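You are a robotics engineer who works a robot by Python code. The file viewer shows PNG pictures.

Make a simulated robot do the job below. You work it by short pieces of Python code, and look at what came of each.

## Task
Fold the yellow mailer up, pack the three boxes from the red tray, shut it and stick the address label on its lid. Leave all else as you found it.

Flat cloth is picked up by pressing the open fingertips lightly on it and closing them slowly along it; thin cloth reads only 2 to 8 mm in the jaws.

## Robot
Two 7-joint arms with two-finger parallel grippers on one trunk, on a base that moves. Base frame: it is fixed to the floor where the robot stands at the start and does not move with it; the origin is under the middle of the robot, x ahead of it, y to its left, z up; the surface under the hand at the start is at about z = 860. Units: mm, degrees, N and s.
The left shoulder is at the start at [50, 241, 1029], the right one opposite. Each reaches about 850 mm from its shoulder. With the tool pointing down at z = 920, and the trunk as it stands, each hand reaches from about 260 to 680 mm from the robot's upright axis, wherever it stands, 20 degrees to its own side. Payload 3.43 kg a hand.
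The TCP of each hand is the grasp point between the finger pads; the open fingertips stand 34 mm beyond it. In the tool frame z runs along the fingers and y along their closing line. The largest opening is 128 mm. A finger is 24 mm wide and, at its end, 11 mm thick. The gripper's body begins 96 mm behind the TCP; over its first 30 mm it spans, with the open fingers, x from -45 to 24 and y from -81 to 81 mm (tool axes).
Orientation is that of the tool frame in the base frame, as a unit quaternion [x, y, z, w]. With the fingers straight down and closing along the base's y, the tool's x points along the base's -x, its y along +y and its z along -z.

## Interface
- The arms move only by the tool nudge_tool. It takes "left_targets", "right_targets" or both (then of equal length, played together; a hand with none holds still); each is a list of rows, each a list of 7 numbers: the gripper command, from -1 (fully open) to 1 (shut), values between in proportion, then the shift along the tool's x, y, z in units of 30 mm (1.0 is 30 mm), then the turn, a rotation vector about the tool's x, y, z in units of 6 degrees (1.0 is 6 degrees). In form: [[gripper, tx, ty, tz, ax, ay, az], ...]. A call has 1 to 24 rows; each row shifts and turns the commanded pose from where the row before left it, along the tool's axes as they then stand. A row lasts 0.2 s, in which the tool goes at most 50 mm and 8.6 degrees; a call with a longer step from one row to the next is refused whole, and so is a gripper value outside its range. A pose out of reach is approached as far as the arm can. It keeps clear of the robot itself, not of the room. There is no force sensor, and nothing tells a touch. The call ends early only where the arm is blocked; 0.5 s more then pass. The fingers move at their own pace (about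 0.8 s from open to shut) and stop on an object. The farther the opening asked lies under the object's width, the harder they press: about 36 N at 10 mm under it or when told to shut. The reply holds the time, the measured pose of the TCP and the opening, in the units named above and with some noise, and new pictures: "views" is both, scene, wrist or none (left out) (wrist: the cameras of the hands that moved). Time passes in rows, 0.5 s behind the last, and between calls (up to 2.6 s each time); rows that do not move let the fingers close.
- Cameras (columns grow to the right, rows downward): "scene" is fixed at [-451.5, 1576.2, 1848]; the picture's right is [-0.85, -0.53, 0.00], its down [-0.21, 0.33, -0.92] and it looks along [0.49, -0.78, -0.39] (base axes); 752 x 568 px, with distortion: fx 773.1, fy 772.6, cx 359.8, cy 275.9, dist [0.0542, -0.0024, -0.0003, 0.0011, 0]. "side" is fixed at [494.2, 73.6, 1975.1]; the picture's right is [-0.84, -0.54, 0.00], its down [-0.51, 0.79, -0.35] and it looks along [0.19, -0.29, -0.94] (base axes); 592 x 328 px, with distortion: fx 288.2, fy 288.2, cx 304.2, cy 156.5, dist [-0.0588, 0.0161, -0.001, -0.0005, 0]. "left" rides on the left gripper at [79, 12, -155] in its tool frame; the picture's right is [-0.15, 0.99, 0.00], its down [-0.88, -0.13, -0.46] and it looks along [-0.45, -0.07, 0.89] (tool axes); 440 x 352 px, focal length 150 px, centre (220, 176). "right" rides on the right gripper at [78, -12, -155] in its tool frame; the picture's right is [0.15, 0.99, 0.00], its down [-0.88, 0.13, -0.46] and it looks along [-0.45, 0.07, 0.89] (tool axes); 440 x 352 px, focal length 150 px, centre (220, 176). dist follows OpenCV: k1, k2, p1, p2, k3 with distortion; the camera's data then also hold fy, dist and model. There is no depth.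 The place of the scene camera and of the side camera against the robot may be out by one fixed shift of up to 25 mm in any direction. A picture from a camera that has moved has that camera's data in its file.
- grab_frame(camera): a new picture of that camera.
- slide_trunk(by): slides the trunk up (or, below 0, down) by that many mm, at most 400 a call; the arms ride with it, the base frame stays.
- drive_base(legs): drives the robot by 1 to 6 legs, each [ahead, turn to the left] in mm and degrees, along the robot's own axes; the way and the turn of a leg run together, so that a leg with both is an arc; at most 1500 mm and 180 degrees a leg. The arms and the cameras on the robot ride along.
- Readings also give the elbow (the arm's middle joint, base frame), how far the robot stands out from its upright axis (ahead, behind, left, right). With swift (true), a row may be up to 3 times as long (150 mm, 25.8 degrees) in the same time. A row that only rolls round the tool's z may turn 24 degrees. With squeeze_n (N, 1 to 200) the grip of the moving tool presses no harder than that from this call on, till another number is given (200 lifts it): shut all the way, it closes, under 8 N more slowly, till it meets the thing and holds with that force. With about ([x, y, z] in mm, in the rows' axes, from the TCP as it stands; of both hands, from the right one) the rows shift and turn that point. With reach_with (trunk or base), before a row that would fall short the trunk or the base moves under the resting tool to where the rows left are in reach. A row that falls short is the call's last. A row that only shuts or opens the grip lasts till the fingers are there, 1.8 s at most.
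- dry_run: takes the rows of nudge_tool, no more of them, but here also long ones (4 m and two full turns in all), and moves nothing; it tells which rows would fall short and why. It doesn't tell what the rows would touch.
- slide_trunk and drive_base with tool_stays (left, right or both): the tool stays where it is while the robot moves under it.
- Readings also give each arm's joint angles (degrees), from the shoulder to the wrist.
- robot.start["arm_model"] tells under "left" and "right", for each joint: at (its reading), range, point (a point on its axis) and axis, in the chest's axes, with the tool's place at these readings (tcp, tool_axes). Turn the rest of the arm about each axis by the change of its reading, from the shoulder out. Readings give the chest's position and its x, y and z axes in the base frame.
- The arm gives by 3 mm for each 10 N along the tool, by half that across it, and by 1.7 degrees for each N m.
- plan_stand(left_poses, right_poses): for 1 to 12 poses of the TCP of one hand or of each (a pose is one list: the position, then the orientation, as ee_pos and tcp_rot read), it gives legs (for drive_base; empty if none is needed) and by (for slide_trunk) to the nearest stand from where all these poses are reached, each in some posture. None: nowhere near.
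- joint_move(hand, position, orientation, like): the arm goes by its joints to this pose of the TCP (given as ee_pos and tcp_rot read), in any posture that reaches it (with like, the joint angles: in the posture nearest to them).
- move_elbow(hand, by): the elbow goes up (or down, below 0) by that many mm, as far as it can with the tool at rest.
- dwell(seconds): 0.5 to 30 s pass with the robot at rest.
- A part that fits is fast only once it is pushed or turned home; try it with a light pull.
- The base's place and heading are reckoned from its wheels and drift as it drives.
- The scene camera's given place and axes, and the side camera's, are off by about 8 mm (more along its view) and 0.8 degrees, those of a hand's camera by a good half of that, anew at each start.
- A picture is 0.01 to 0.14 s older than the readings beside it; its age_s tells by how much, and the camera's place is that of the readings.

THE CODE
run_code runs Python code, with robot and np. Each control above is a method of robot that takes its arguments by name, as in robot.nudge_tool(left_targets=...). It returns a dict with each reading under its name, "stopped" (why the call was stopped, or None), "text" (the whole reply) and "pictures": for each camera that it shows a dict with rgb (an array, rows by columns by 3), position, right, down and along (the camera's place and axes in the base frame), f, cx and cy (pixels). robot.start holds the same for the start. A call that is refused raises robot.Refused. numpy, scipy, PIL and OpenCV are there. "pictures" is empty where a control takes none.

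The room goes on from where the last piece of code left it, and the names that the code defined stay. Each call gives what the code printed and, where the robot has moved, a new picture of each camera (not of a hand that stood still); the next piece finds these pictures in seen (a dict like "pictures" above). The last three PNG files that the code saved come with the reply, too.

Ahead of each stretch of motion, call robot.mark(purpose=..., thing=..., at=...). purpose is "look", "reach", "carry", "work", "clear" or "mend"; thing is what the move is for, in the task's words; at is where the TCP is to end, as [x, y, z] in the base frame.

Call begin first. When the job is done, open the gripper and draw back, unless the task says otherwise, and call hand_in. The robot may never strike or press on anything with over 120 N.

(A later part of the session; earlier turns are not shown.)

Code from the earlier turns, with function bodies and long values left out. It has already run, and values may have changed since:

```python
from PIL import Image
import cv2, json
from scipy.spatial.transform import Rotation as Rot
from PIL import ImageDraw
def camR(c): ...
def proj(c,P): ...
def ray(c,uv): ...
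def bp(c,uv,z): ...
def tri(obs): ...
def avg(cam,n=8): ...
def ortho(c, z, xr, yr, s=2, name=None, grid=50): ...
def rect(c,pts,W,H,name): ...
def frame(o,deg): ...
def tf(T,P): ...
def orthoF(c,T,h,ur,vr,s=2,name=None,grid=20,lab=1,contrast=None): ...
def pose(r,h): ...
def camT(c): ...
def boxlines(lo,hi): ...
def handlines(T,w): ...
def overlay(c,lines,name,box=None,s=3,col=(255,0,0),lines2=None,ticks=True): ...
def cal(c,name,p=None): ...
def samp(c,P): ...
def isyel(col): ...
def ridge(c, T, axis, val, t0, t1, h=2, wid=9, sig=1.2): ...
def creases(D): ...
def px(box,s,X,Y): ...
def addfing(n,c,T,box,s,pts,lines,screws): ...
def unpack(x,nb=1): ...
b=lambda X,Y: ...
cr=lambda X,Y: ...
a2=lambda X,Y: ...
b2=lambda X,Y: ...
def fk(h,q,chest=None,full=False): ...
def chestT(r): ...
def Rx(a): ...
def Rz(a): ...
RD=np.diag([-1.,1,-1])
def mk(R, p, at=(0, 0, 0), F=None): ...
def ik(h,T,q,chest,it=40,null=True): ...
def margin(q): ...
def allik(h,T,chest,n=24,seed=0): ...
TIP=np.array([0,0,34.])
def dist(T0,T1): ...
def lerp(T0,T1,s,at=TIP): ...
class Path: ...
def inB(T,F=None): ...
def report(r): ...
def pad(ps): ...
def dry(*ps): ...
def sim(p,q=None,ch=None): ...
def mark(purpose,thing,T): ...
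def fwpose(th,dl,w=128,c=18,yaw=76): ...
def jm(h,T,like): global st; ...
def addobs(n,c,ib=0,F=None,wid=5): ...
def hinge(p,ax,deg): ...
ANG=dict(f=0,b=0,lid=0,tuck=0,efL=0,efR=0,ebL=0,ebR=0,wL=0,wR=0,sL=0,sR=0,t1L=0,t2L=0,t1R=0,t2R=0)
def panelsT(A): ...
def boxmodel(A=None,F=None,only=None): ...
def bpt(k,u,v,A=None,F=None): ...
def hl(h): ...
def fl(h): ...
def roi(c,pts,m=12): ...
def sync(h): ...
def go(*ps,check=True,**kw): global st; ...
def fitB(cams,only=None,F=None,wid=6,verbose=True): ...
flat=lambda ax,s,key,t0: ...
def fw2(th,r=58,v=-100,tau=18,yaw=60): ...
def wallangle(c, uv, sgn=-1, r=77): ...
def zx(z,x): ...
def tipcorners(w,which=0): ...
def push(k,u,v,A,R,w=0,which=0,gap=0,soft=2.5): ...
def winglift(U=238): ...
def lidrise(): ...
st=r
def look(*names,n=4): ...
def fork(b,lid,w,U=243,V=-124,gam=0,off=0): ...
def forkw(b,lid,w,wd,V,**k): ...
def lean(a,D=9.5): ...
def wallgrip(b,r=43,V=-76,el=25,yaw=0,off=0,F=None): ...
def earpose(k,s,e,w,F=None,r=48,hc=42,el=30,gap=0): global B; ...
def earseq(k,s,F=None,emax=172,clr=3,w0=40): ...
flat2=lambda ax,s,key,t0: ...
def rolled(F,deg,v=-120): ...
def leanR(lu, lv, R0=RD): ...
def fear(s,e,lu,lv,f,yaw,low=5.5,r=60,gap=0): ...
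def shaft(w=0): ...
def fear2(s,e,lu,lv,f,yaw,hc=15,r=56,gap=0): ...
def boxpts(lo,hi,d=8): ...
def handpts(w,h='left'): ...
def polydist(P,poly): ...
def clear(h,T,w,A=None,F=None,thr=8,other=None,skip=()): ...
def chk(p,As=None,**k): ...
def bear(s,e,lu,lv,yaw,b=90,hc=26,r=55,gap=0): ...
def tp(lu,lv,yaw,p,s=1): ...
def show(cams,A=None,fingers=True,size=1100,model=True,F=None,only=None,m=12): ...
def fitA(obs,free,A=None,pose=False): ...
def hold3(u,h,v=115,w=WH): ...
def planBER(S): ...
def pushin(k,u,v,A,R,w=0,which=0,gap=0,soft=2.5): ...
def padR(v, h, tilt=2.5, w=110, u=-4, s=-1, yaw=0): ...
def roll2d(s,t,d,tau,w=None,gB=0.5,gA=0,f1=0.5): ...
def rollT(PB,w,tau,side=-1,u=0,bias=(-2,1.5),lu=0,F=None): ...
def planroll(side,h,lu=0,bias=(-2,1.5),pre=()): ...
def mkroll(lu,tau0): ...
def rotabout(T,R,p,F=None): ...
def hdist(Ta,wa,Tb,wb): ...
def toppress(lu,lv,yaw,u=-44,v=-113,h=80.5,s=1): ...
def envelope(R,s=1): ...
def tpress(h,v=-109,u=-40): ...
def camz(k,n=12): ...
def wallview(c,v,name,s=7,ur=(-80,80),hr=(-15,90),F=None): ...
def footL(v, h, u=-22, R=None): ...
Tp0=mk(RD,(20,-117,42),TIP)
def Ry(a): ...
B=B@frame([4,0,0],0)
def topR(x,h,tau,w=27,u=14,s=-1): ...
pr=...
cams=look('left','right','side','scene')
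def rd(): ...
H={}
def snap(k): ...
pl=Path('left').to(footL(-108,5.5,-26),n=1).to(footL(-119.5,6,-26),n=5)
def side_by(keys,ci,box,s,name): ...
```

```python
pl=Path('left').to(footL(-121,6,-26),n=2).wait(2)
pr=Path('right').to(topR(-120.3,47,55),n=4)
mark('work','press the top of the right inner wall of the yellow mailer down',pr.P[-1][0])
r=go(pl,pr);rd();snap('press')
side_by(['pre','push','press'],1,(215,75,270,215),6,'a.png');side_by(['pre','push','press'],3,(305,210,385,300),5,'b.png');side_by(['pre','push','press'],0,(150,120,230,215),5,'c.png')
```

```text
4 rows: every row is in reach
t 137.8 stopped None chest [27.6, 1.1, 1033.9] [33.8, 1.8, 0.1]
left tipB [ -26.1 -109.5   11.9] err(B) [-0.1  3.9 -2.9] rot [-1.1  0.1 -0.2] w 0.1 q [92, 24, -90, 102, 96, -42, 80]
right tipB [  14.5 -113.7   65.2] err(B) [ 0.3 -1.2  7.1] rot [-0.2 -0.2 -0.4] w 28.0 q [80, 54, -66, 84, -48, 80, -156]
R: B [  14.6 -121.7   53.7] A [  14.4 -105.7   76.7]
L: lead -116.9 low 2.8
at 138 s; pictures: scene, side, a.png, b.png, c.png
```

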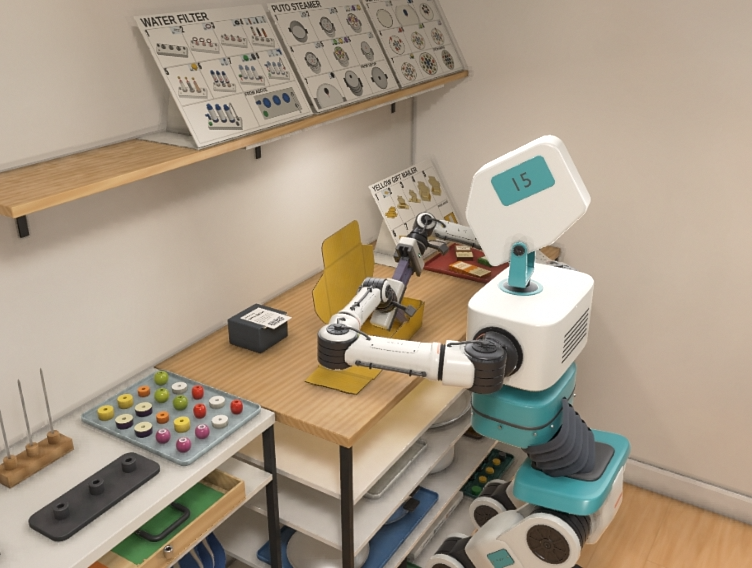

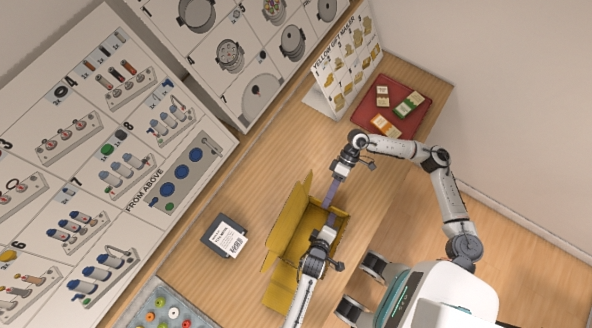

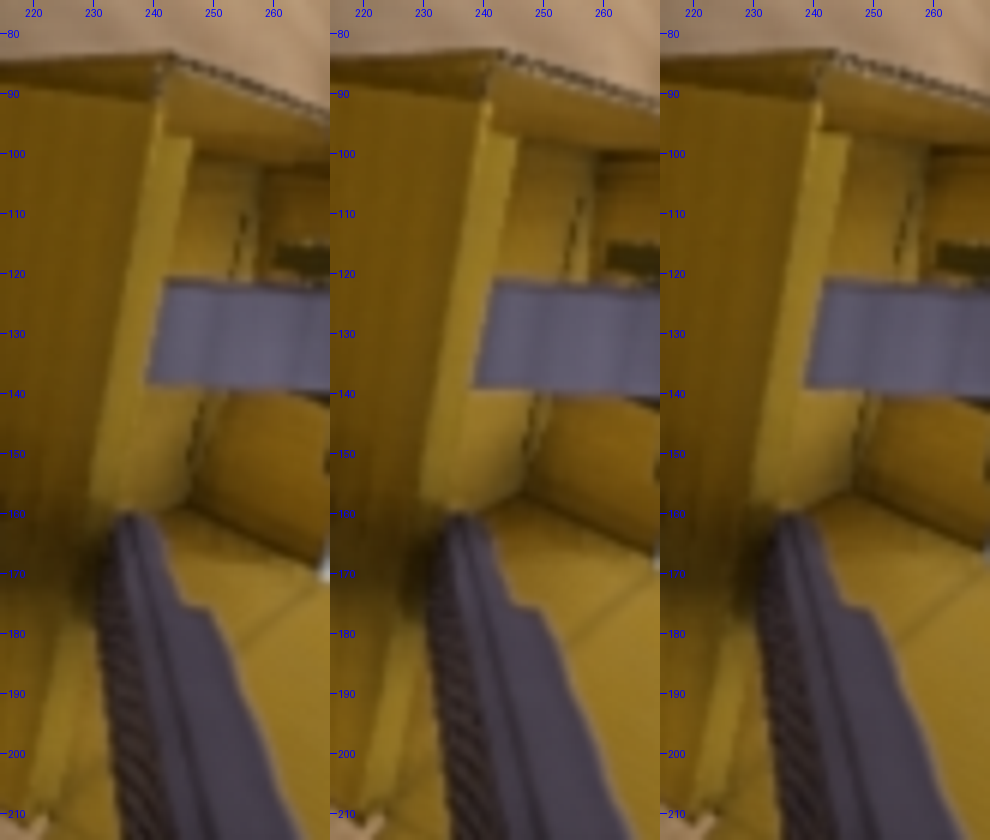

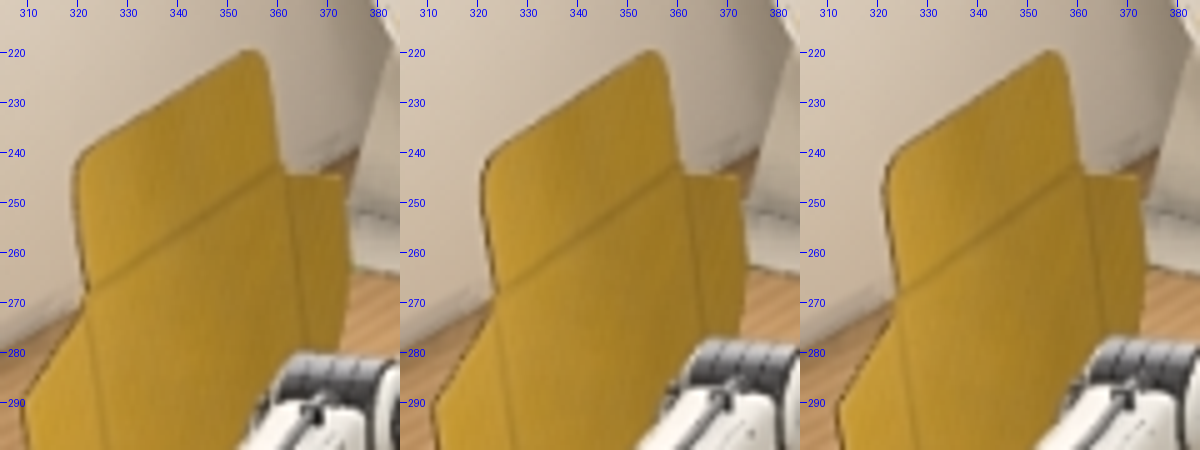

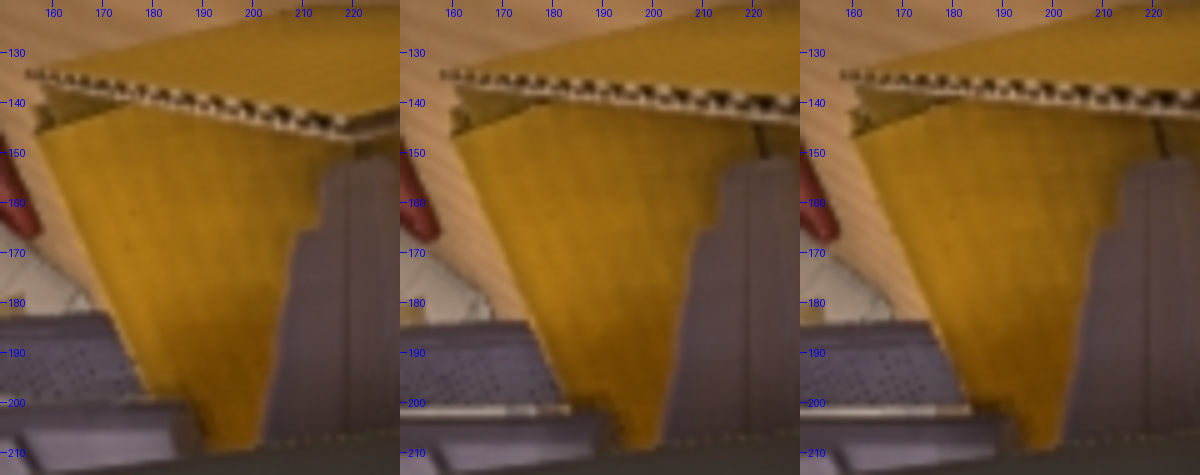

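```python
pl=Path('left').to(footL(-106,7,-26),n=2).wait(3)
pr=Path('right').wait(2).to(topR(-124,62,55),n=3)
mark('work','check that the right wall of the yellow mailer holds',pr.P[-1][0])
r=go(pl,pr);rd();snap('test')
side_by(['press','test'],1,(180,75,290,215),5,'a.png');side_by(['press','test'],3,(305,210,385,300),5,'b.png');side_by(['press','test'],0,(150,120,250,215),6,'c.png')
```

```text
5 rows: every row is in reach
t 139.2 stopped None chest [27.8, 0.3, 1033.5] [33.8, 1.8, 0.1]
left tipB [-24.9 -98.8  15.9] err(B) [ 1.1  0.  -0.4] rot [-0.   0.1 -0.1] w 0.1 q [92, 26, -89, 104, 96, -42, 78]
right tipB [  12.4 -114.7   71.7] err(B) [-1.5  1.6 -1.2] rot [ 0.3  0.1 -0.1] w 27.5 q [81, 54, -66, 84, -48, 81, -154]
R: B [  12.4 -122.7   60.4] A [  12.4 -106.8   82.9]
L: lead -106.0 low 6.6
at 139 s; pictures: scene, right, left, side, a.png, b.png, c.png
```

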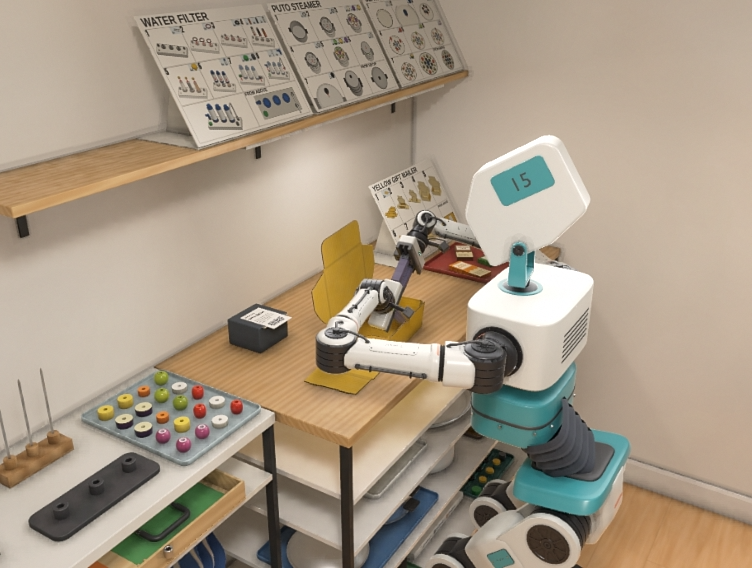

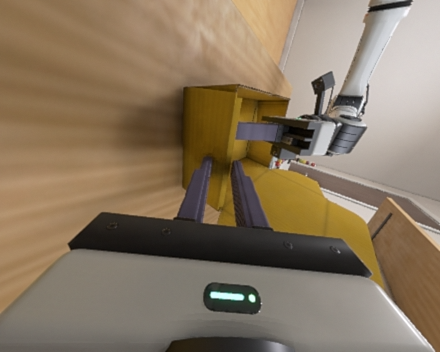

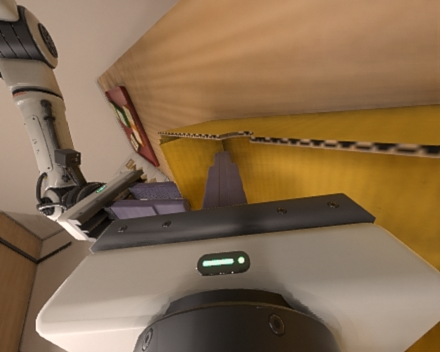

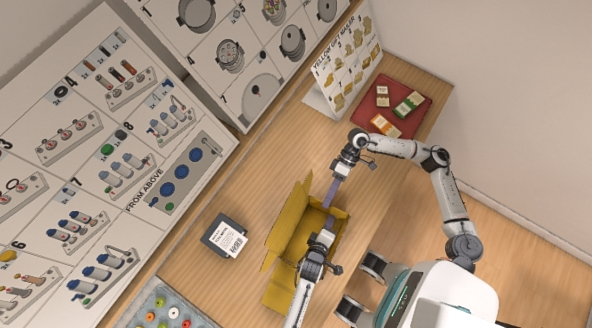

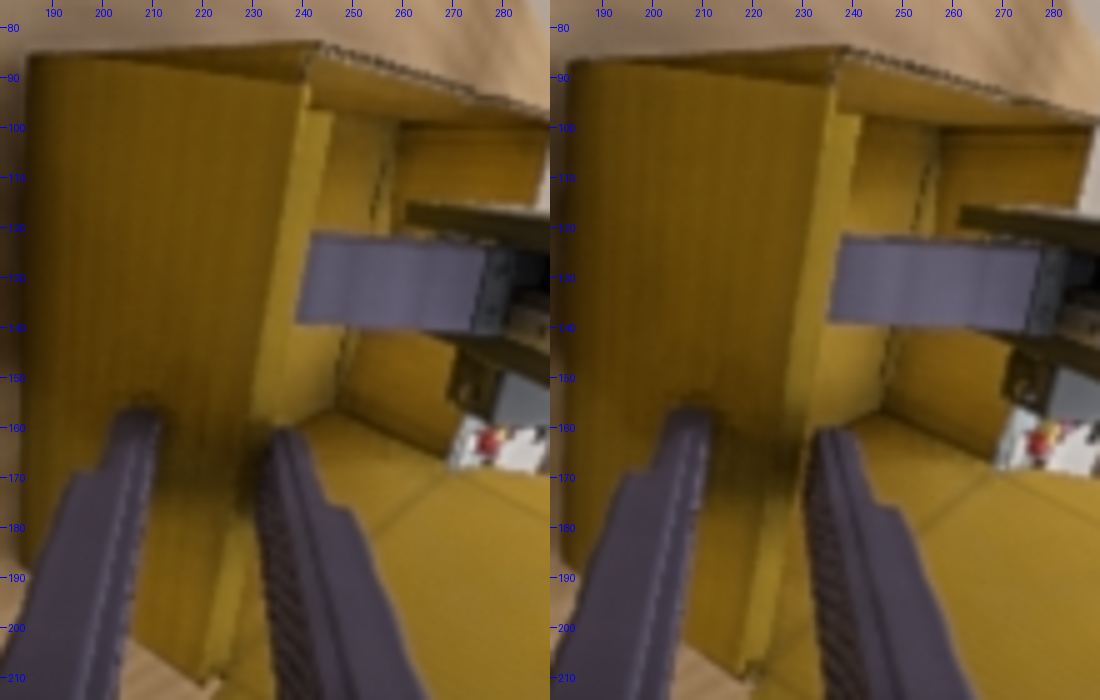

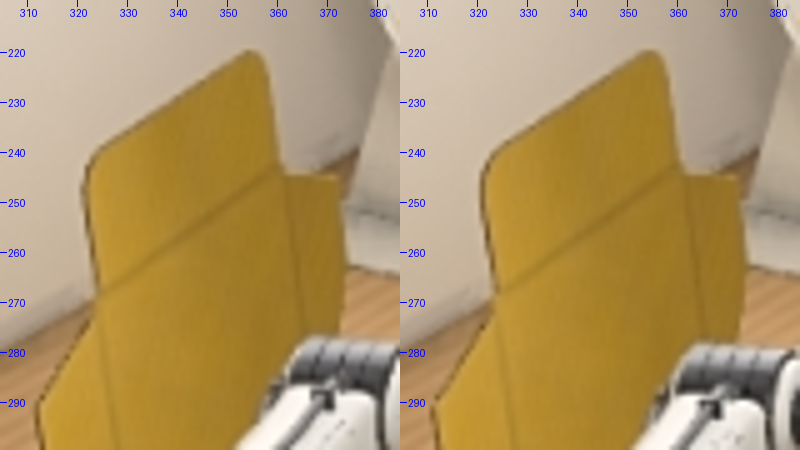

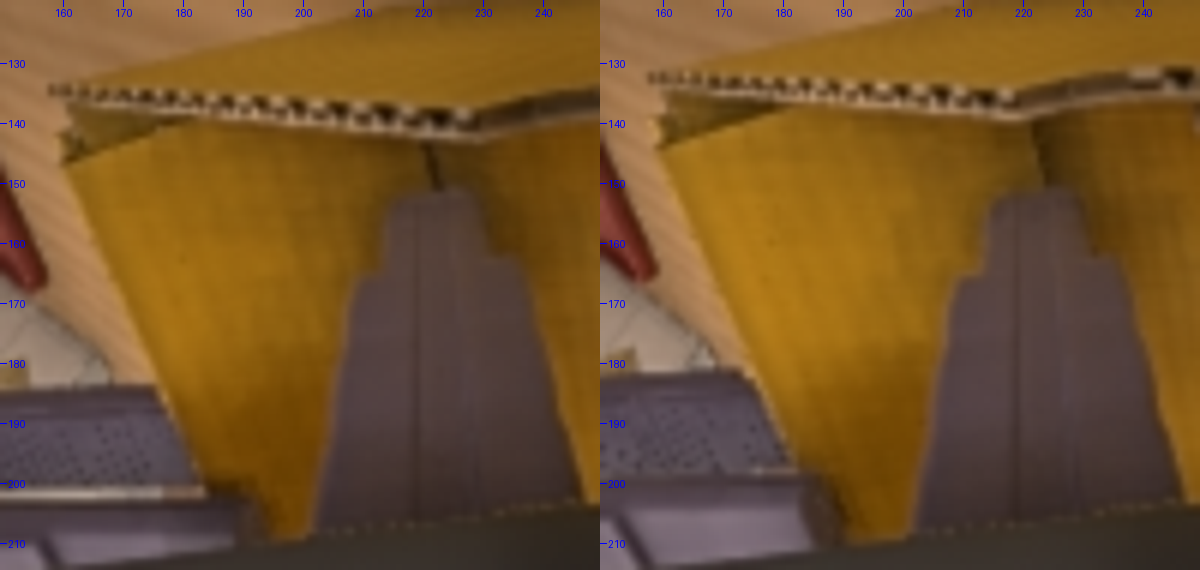

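```python
def secview(c,u,name=None,s=16,vr=(-135,-95),hr=(60,95),F=None,gain=1.6):
    F=B if F is None else F
    V,Hh=np.meshgrid(np.arange(vr[1],vr[0],-1/s),np.arange(hr[1],hr[0],-1/s))
    uv=np.nan_to_num(proj(c,tf(F,np.stack([np.full_like(V,u),V,Hh],-1)))).astype(np.float32)
    im=cv2.remap(c['rgb'],uv[...,0],uv[...,1],cv2.INTER_LANCZOS4);im=np.clip(im.astype(float)*gain,0,255).astype(np.uint8)
    I=Image.fromarray(im);d=ImageDraw.Draw(I)
    for v in range(vr[0]+5,vr[1],5):
        for h in range(hr[0]+5,hr[1],5):
            x,y=(vr[1]-v)*s,(hr[1]-h)*s;d.line([x-2,y,x+2,y],fill=(0,0,255));d.line([x,y-2,x,y+2],fill=(0,0,255));d.text((2,y-5),str(h),fill=(0,0,255))
        d.text(((vr[1]-v)*s-10,2),str(v),fill=(0,0,255))
    if name:I.save(name)
    return I
def hcat(ims,name):
    I=Image.new('RGB',(sum(i.width for i in ims),max(i.height for i in ims)));x=0
    for i in ims: I.paste(i,(x,0));x+=i.width
    I.save(name)
hcat([secview(H[k][0][0],-73.5,s=11) for k in ('pre','press','test')],'a.png')
hcat([secview(H[k][0][1],-73.5,s=11) for k in ('pre','press','test')],'b.png')
for k in H:
    c=H[k][0][1];print(k,np.round(tf(np.linalg.inv(B),c['position'])),np.round(tf(np.linalg.inv(B),H[k][0][0]['position'])))
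    for u in (-60,-10):
        P=np.array([[u,-116+0.53*q,81+0.85*q] for q in np.arange(-9,9,0.75)]);uv=proj(c,tf(B,P)).astype(np.float32)
        print(cv2.remap(c['rgb'],uv[None,:,0],uv[None,:,1],cv2.INTER_CUBIC)[0,:,1].tolist())
```

```text
pre [ -66. -274.  163.] [-109.   52.  127.]
[76, 74, 74, 74, 73, 72, 72, 82, 97, 103, 106, 107, 108, 111, 113, 113, 113, 104, 89, 84, 83, 84, 84, 84]
[63, 62, 60, 60, 60, 58, 59, 61, 73, 85, 92, 97, 97, 97, 97, 96, 97, 99, 101, 100, 98, 95, 93, 92]
push [ -64. -273.  162.] [-109.   42.  130.]
[75, 75, 74, 76, 80, 95, 110, 112, 113, 114, 115, 116, 116, 114, 106, 91, 81, 81, 83, 85, 86, 86, 85, 86]
[64, 64, 62, 61, 61, 63, 74, 88, 97, 103, 103, 104, 103, 102, 103, 104, 105, 104, 102, 100, 98, 96, 95, 93]
press [ -64. -274.  160.] [-110.   39.  131.]
[73, 73, 73, 74, 86, 101, 108, 110, 111, 112, 113, 114, 114, 114, 98, 83, 82, 83, 86, 87, 86, 86, 86, 86]
[62, 62, 61, 60, 60, 65, 76, 89, 98, 99, 101, 101, 101, 100, 99, 100, 100, 98, 96, 96, 94, 93, 91, 88]
test [ -65. -274.  169.] [-108.   52.  132.]
[74, 74, 73, 72, 74, 80, 96, 109, 110, 110, 112, 114, 116, 116, 117, 105, 87, 77, 77, 81, 81, 80, 81, 83]
[60, 61, 61, 60, 60, 60, 61, 70, 81, 90, 95, 96, 98, 99, 100, 99, 98, 100, 103, 104, 103, 102, 101, 101]
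at 139 s; pictures: a.png, b.png
```

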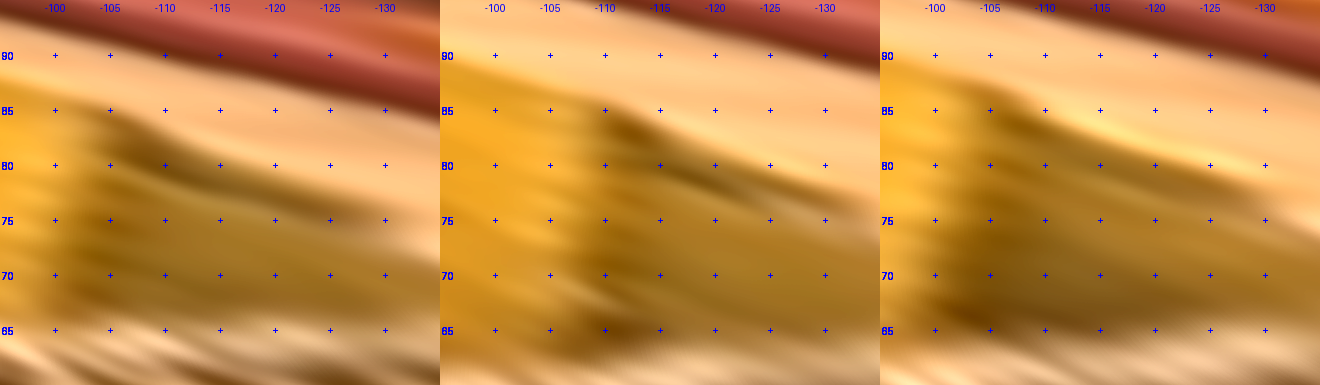

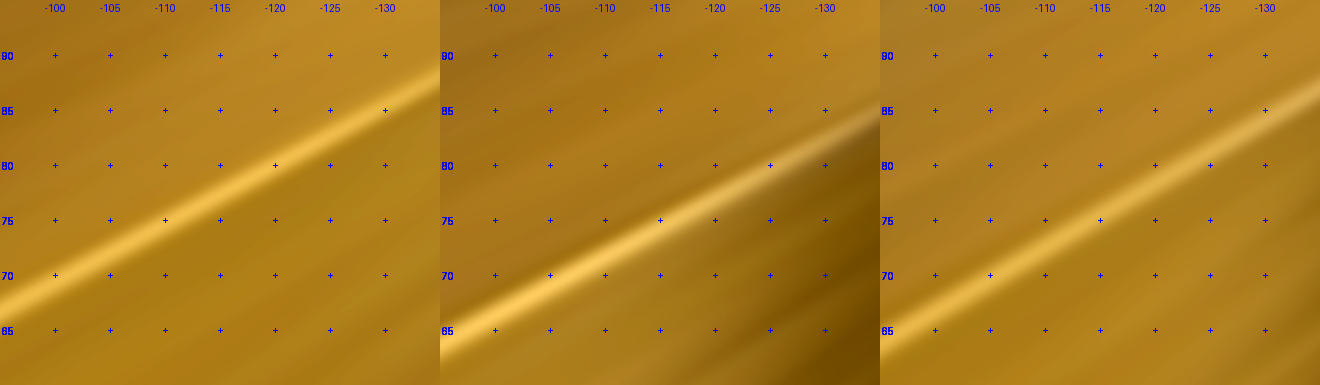

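```python
cams=H['test'][0]
ANG.update(f=85,b=83.5,sR=90,t1R=58,t2R=114)
B0=B.copy();B=B0@frame([-2.5,-2,0],1.8)
show([cams[2],cams[1],cams[3]],m=12)
```

```text
at 139 s; pictures: a.png, b.png, c.png
```

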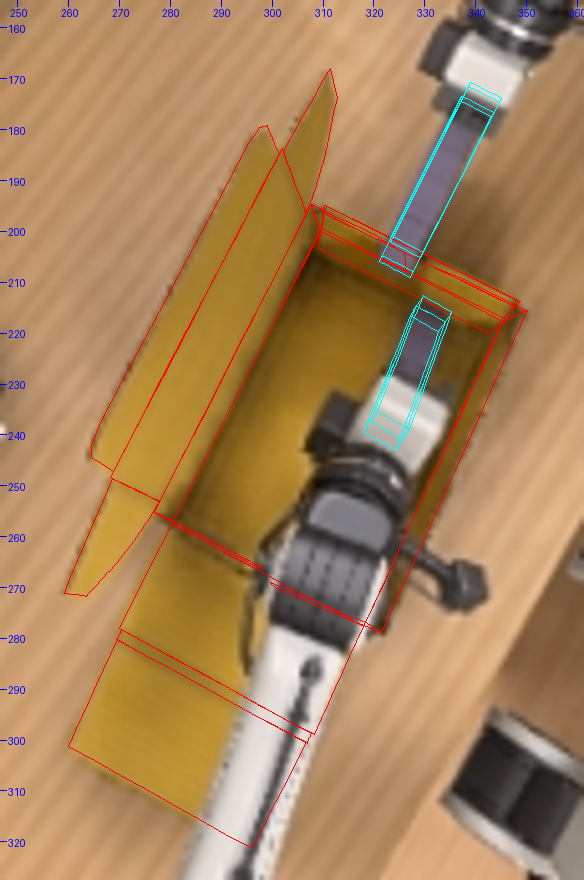

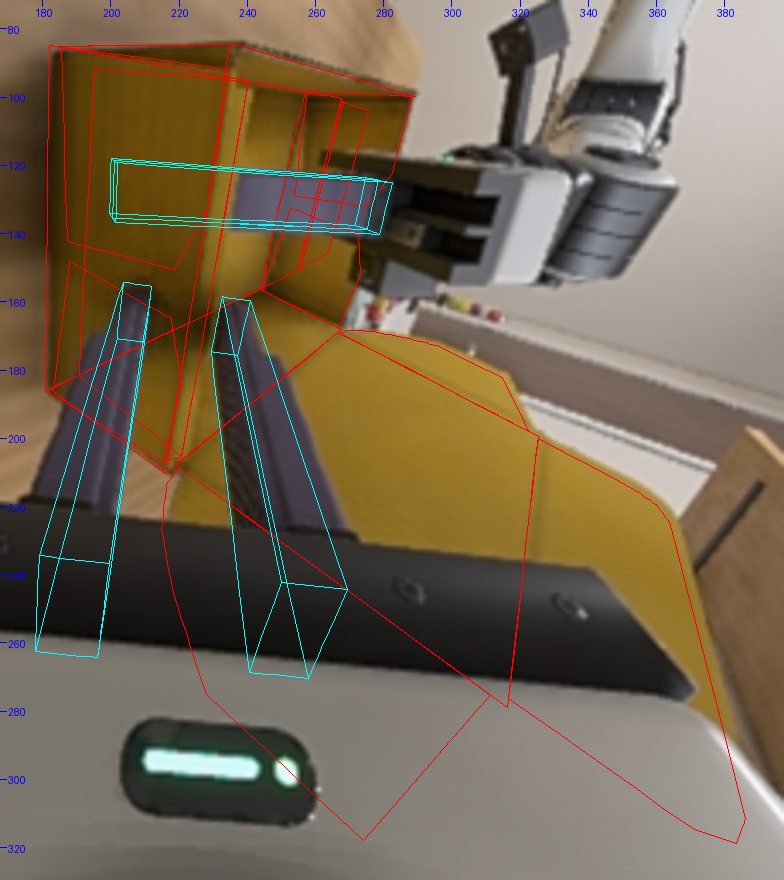

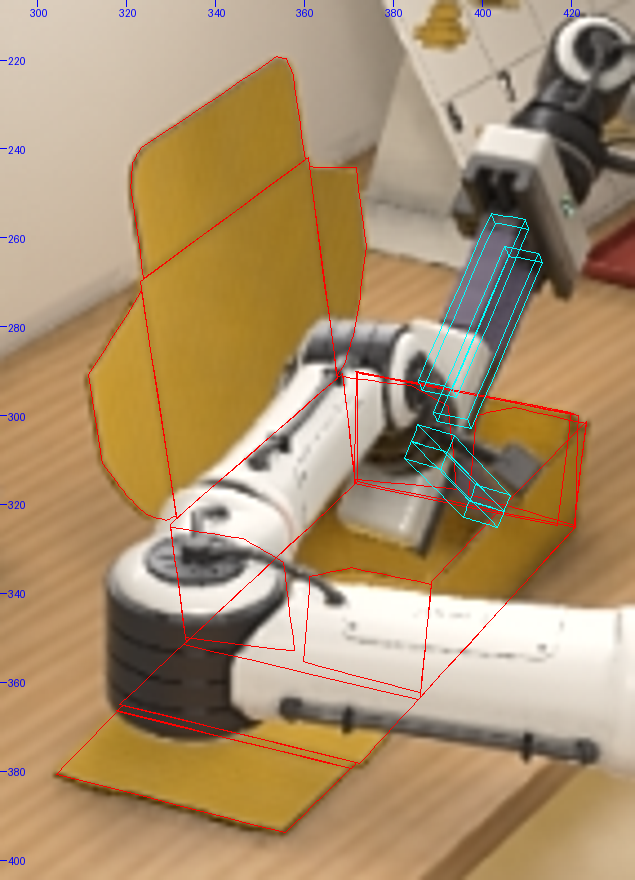

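```python
B=B@frame([0,1,0],0)
Rh2=leanR(-8,0,Rz(-90)@RD)
def hold4(u,h,w,v=114): return mk(Rh2,(u,v,h),(0,w/2,34))
Tpin=mk(RD,(8,-117.3,25),TIP)
pr=Path('right').via([topR(-123,60,45),topR(-123.6,55,35),topR(-124.3,50.5,25),topR(-125.5,46,15),topR(-127,43,4,u=12)],a=8,rnd=.2)
nr=len(pr.P)
pr.to(mk(RD,(10,-117,38),TIP),w=16,n=1).to(Tpin,w=6,n=2)
pl=Path('left').wait(nr-2).via([mk(leanR(-5,44,Rz(-10)@RD),(-24,-55,45),TIP),mk(leanR(-7,22,Rz(-50)@RD),(-26,45,118),TIP),hold4(33,112,122),hold4(33,84,122)],v=34,a=8)
n=len(pl.P)
for k in range(nr+2,n): pl.P[k]=(pl.P[k][0],float(np.clip(122*(k-nr-1)/(n-nr-4),0,122)))
pad([pl,pr])
for k in range(n):
    T,w=pl.P[k];print(k,np.round(tf(inB(T),TIP)).astype(int).tolist(),round(w),clear('left',T,w,thr=12,other=pr.P[k],skip=('t2R','floor')))
sim(pl);sim(pr);dry(pl,pr)
```

```text
0 [-27, -97, 16] 0 ['tip-table 7']
1 [-27, -97, 16] 0 ['tip-table 7']
2 [-27, -97, 16] 0 ['tip-table 7']
3 [-27, -97, 16] 0 ['tip-table 7', 'shaft-HAND 25']
4 [-27, -97, 16] 0 ['tip-table 7', 'tip-HAND 25', 'shaft-HAND 21']
5 [-25, -70, 35] 0 ['tip-HAND 21']
6 [-25, -47, 51] 0 []
7 [-25, -29, 64] 0 []
8 [-25, -12, 77] 0 []
9 [-25, 4, 88] 15 []
10 [-25, 20, 98] 30 []
11 [-26, 35, 105] 46 []
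12 [-26, 49, 110] 61 []
13 [-26, 62, 112] 76 []
14 [-27, 74, 112] 92 []
15 [-27, 85, 109] 107 []
16 [-27, 97, 106] 122 []
17 [-27, 108, 100] 122 []
18 [-27, 114, 76] 122 ['tip-f 6', 'tip-efL 7', 'tip-ebL 7']
[(41, 0), (41, 0), (41, 0), (41, 0), (41, 0), (39, 0), (39, 0), (40, 0), (41, 0), (42, 0), (37, 0), (33, 0), (29, 0), (26, 0), (23, 0), (21, 0), (19, 0), (18, 0), (20, 0)] [117.  26. -90. 102. 108. -95.  -7.]
[(21, 0), (25, 0), (25, 0), (22, 0), (20, 0), (18, 0), (16, 0), (16, 0), (18, 0), (19, 0), (20, 0), (20, 0), (21, 0), (21, 0), (22, 0), (22, 0), (22, 0), (22, 0), (23, 0)] [ 112.   31. -100.   88.  -71.   92. -131.]
19 rows: every row is in reach
at 139 s; pictures: scene, side
```

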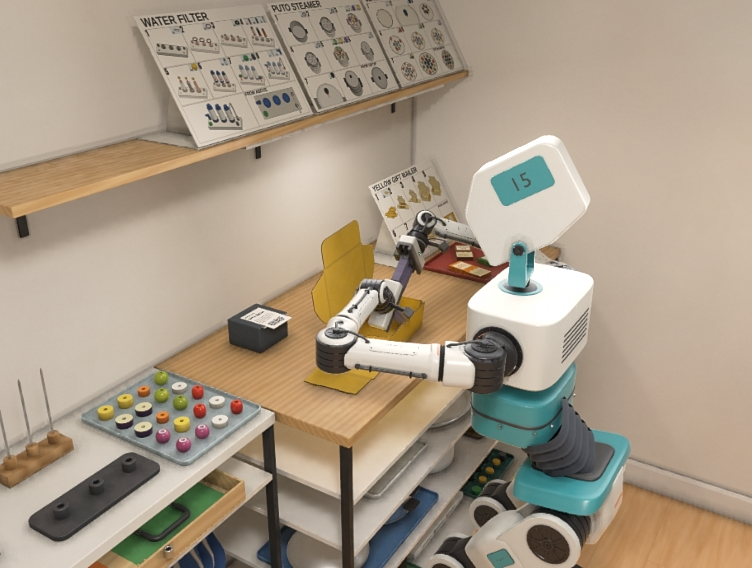

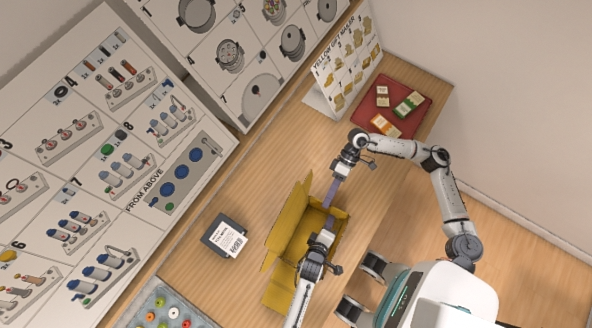

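```python
mark('mend','front and back walls of the yellow mailer',pl.P[-1][0])
r=go(pl,pr)
cams=look('left','right','side','scene')
ANG.update(t1R=58,t2R=122)
show([cams[0],cams[1],cams[3]],only=['floor','f','b','efL','ebL'],m=14)
```

```text
19 rows: every row is in reach
t 143.5 stopped None chest [27.3, -0.8, 1033.3] [33.9, 1.7, 0.1]
left tipB [-28.  109.4  85.9] err(B) [-0.1 -4.1 10.4] rot [ 1.  -0.8 -0.5] w 121.2 q [113, 26, -85, 100, 106, -99, -7]
right tipB [   6.7 -118.3   28.2] err(B) [-1.4 -0.9  3.2] rot [ 0.2 -0.2  0.2] w 8.8 q [102, 31, -86, 88, -80, 101, -128]
at 143 s; pictures: scene, right, left, side, a.png, b.png, c.png
```

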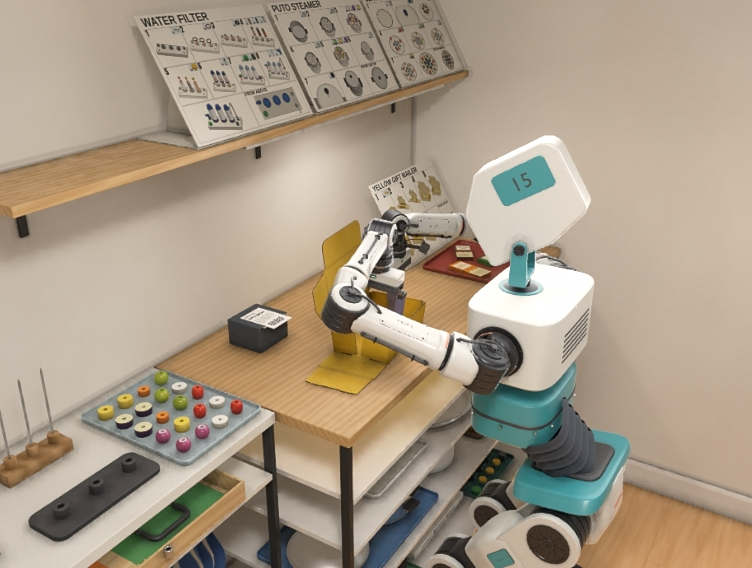

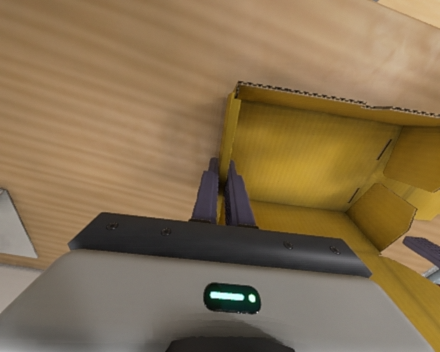

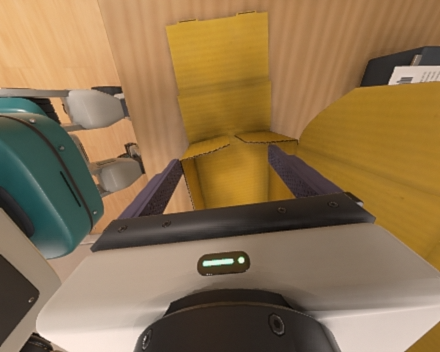

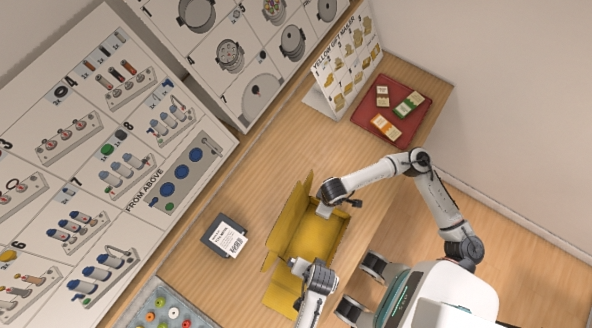

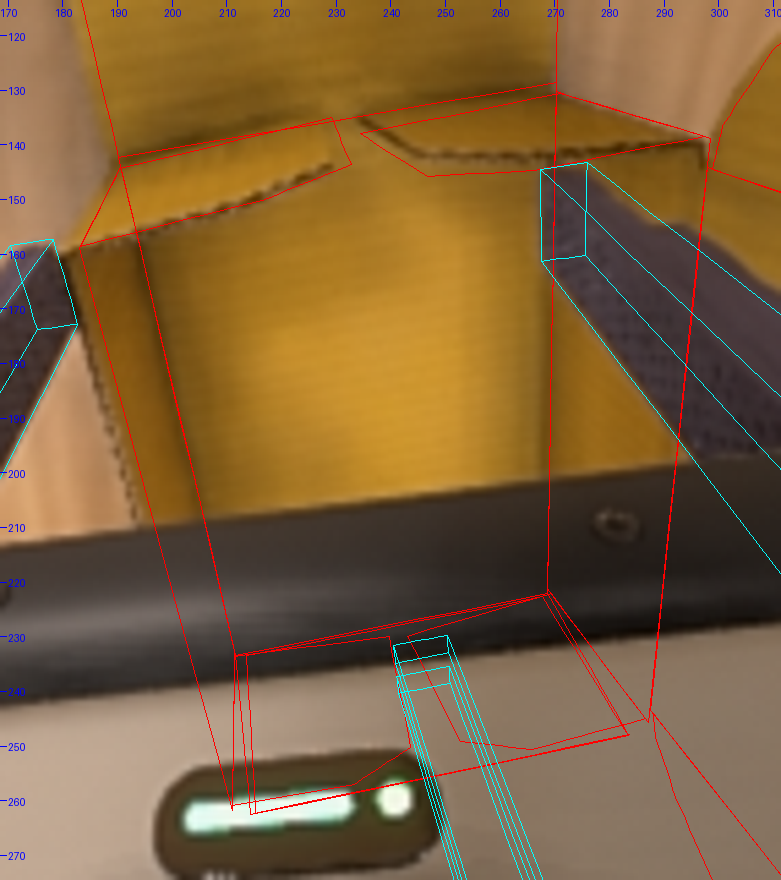

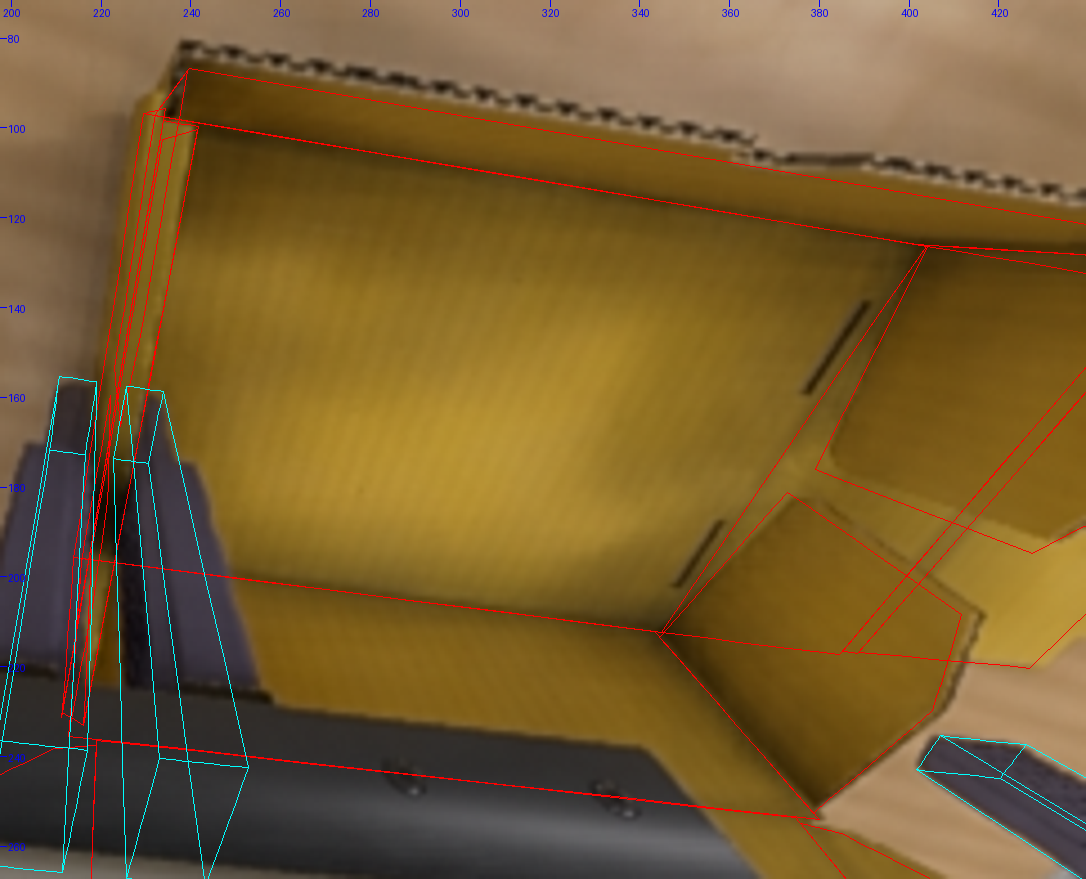

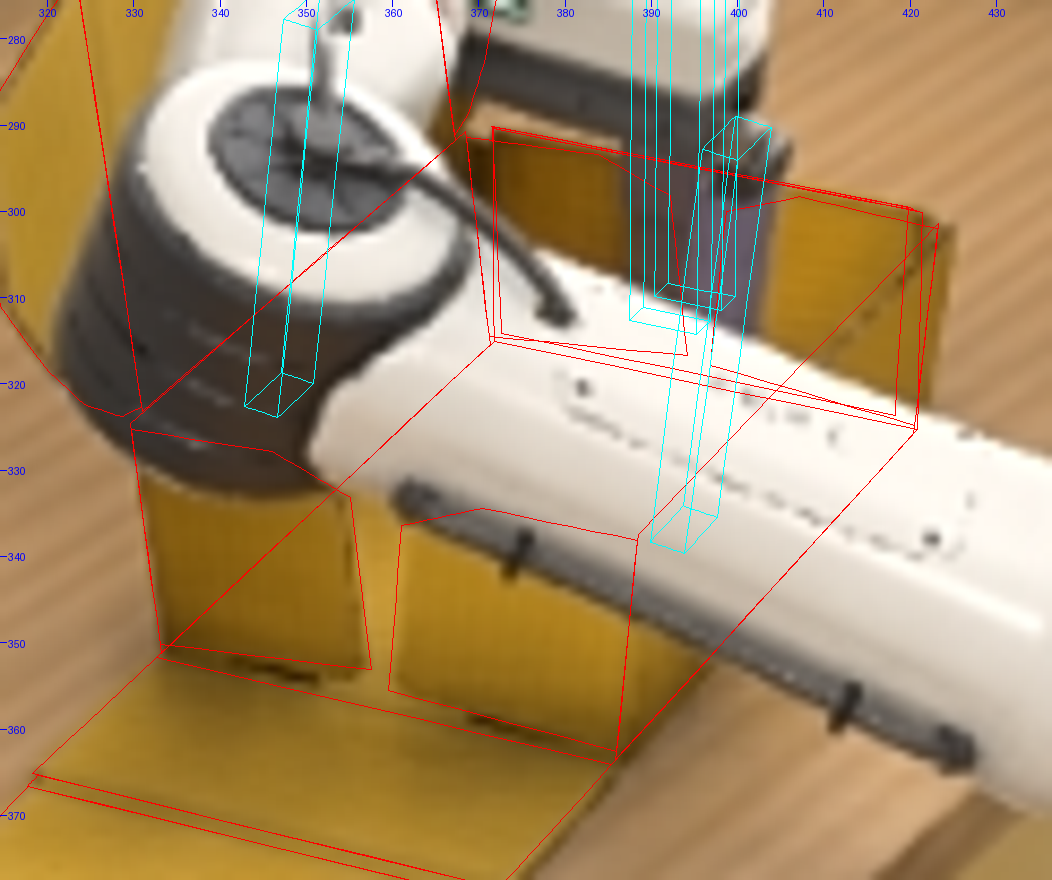

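```python
B=B@frame([-1.8,0,0],0);ANG.update(f=83.5,ebL=86)
pl=Path('left').to(hold4(34,99,122,112),n=1).to(hold4(32,100,128,117),w=128,n=2).to(hold4(32,85,128,117),n=2)
mark('mend','front and back walls of the yellow mailer',pl.P[-1][0])
r=go(pl)
cams=look('left','right','side','scene')
show([cams[0],cams[1]],only=['floor','f','b','efL','ebL'],m=14,size=900)
T=inB(pose(st,'left'));w=st['left_gripper_width'];print(np.round(tf(T,[0,-w/2,34]),1),np.round(tf(T,[0,w/2,34]),1))
```

```text
5 rows: every row is in reach
t 145.0 stopped None chest [27.6, -0.7, 1033.6] [33.8, 1.8, 0.1]
left tipB [-30.2 116.8  77.5] err(B) [ 1.3 -0.5  1.5] rot [0.1 0.4 0. ] w 127.9 q [114, 26, -86, 103, 106, -99, -6]
right tipB [   8.7 -117.2   28.1] err(B) [-1.2  0.3  3.1] rot [ 0.4 -0.2  0.2] w 8.9 q [103, 31, -86, 88, -80, 101, -128]
[-93.5 116.8  68.7] [ 33.2 116.8  86.3]
at 145 s; pictures: scene, left, side, a.png, b.png
```

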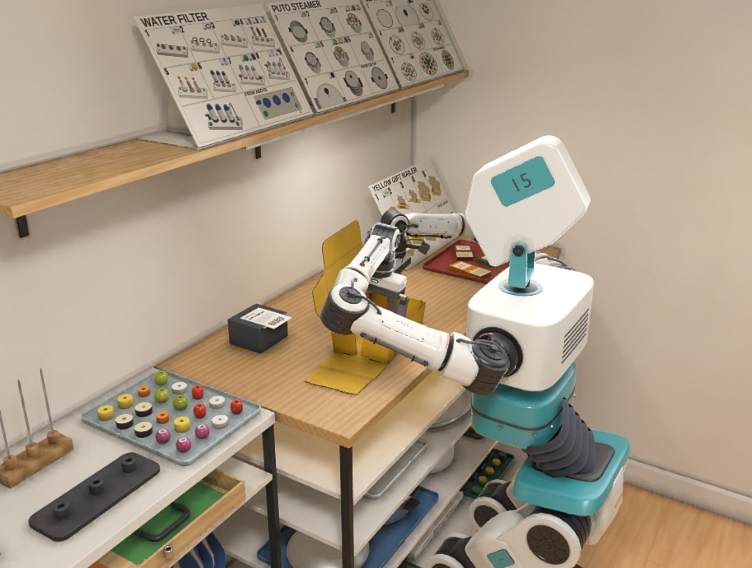

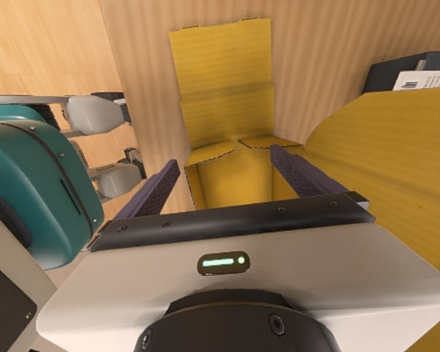

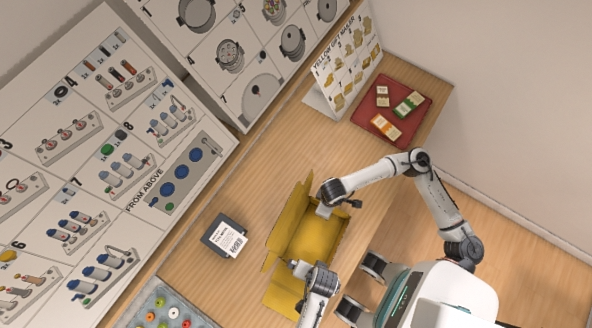

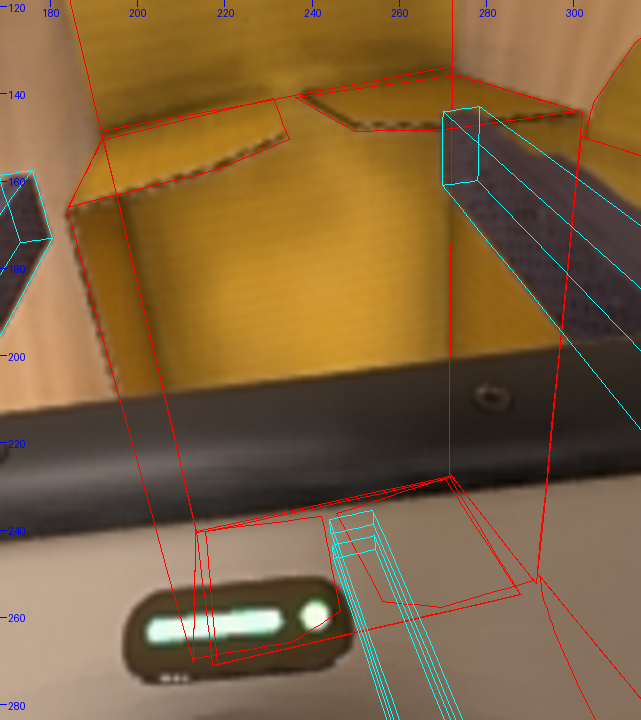

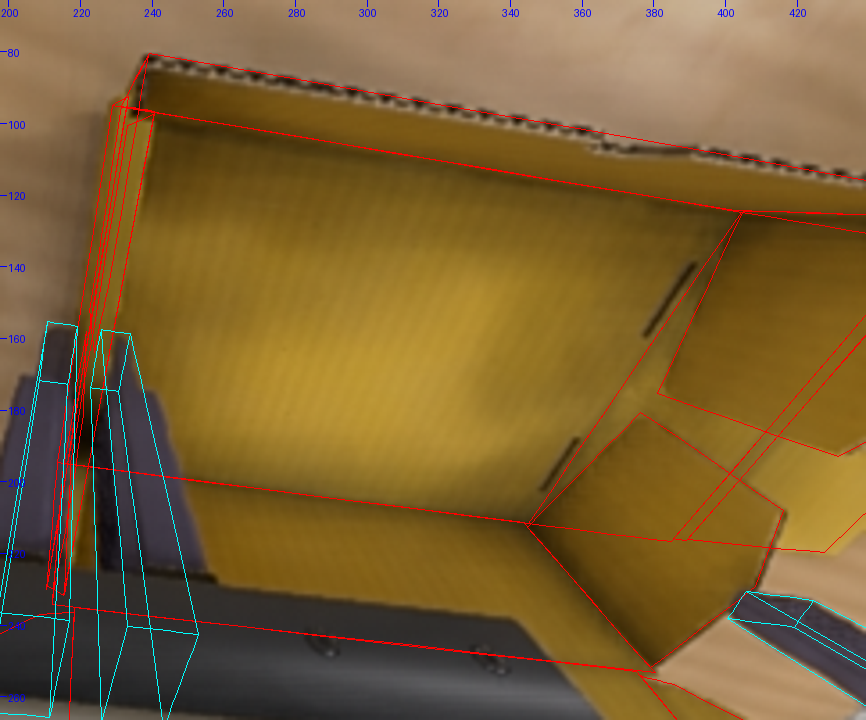

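```python
pl=Path('left').to(hold4(32,77,120,117),w=120,n=2).to(hold4(25,73,106.5,116.5),w=106.5,n=3)
mark('work','stand the long walls of the yellow mailer upright',pl.P[-1][0])
r=go(pl)
cams=look('left','right','side','scene')
ANG.update(f=89,b=89)
show([cams[0],cams[1],cams[3]],only=['floor','f','b','efL','ebL','lid'],m=14,size=900)
T=inB(pose(st,'left'));w=st['left_gripper_width'];print(np.round(tf(T,[0,-w/2,34]),1),np.round(tf(T,[0,w/2,34]),1))
```

```text
5 rows: every row is in reach
t 146.2 stopped None chest [27.2, -0.6, 1033.6] [33.8, 1.8, 0.1]
left tipB [-28.7 118.4  68.2] err(B) [-1.1  1.7  2.6] rot [-0.2  0.4  0.2] w 106.2 q [112, 27, -87, 104, 105, -98, -6]
right tipB [   9.  -116.8   28. ] err(B) [-1.   0.8  3. ] rot [ 0.5 -0.3  0.5] w 8.9 q [103, 31, -86, 88, -80, 101, -128]
[-81.2 118.6  60.6] [ 23.9 118.3  75.8]
at 146 s; pictures: scene, left, side, a.png, b.png, c.png
```

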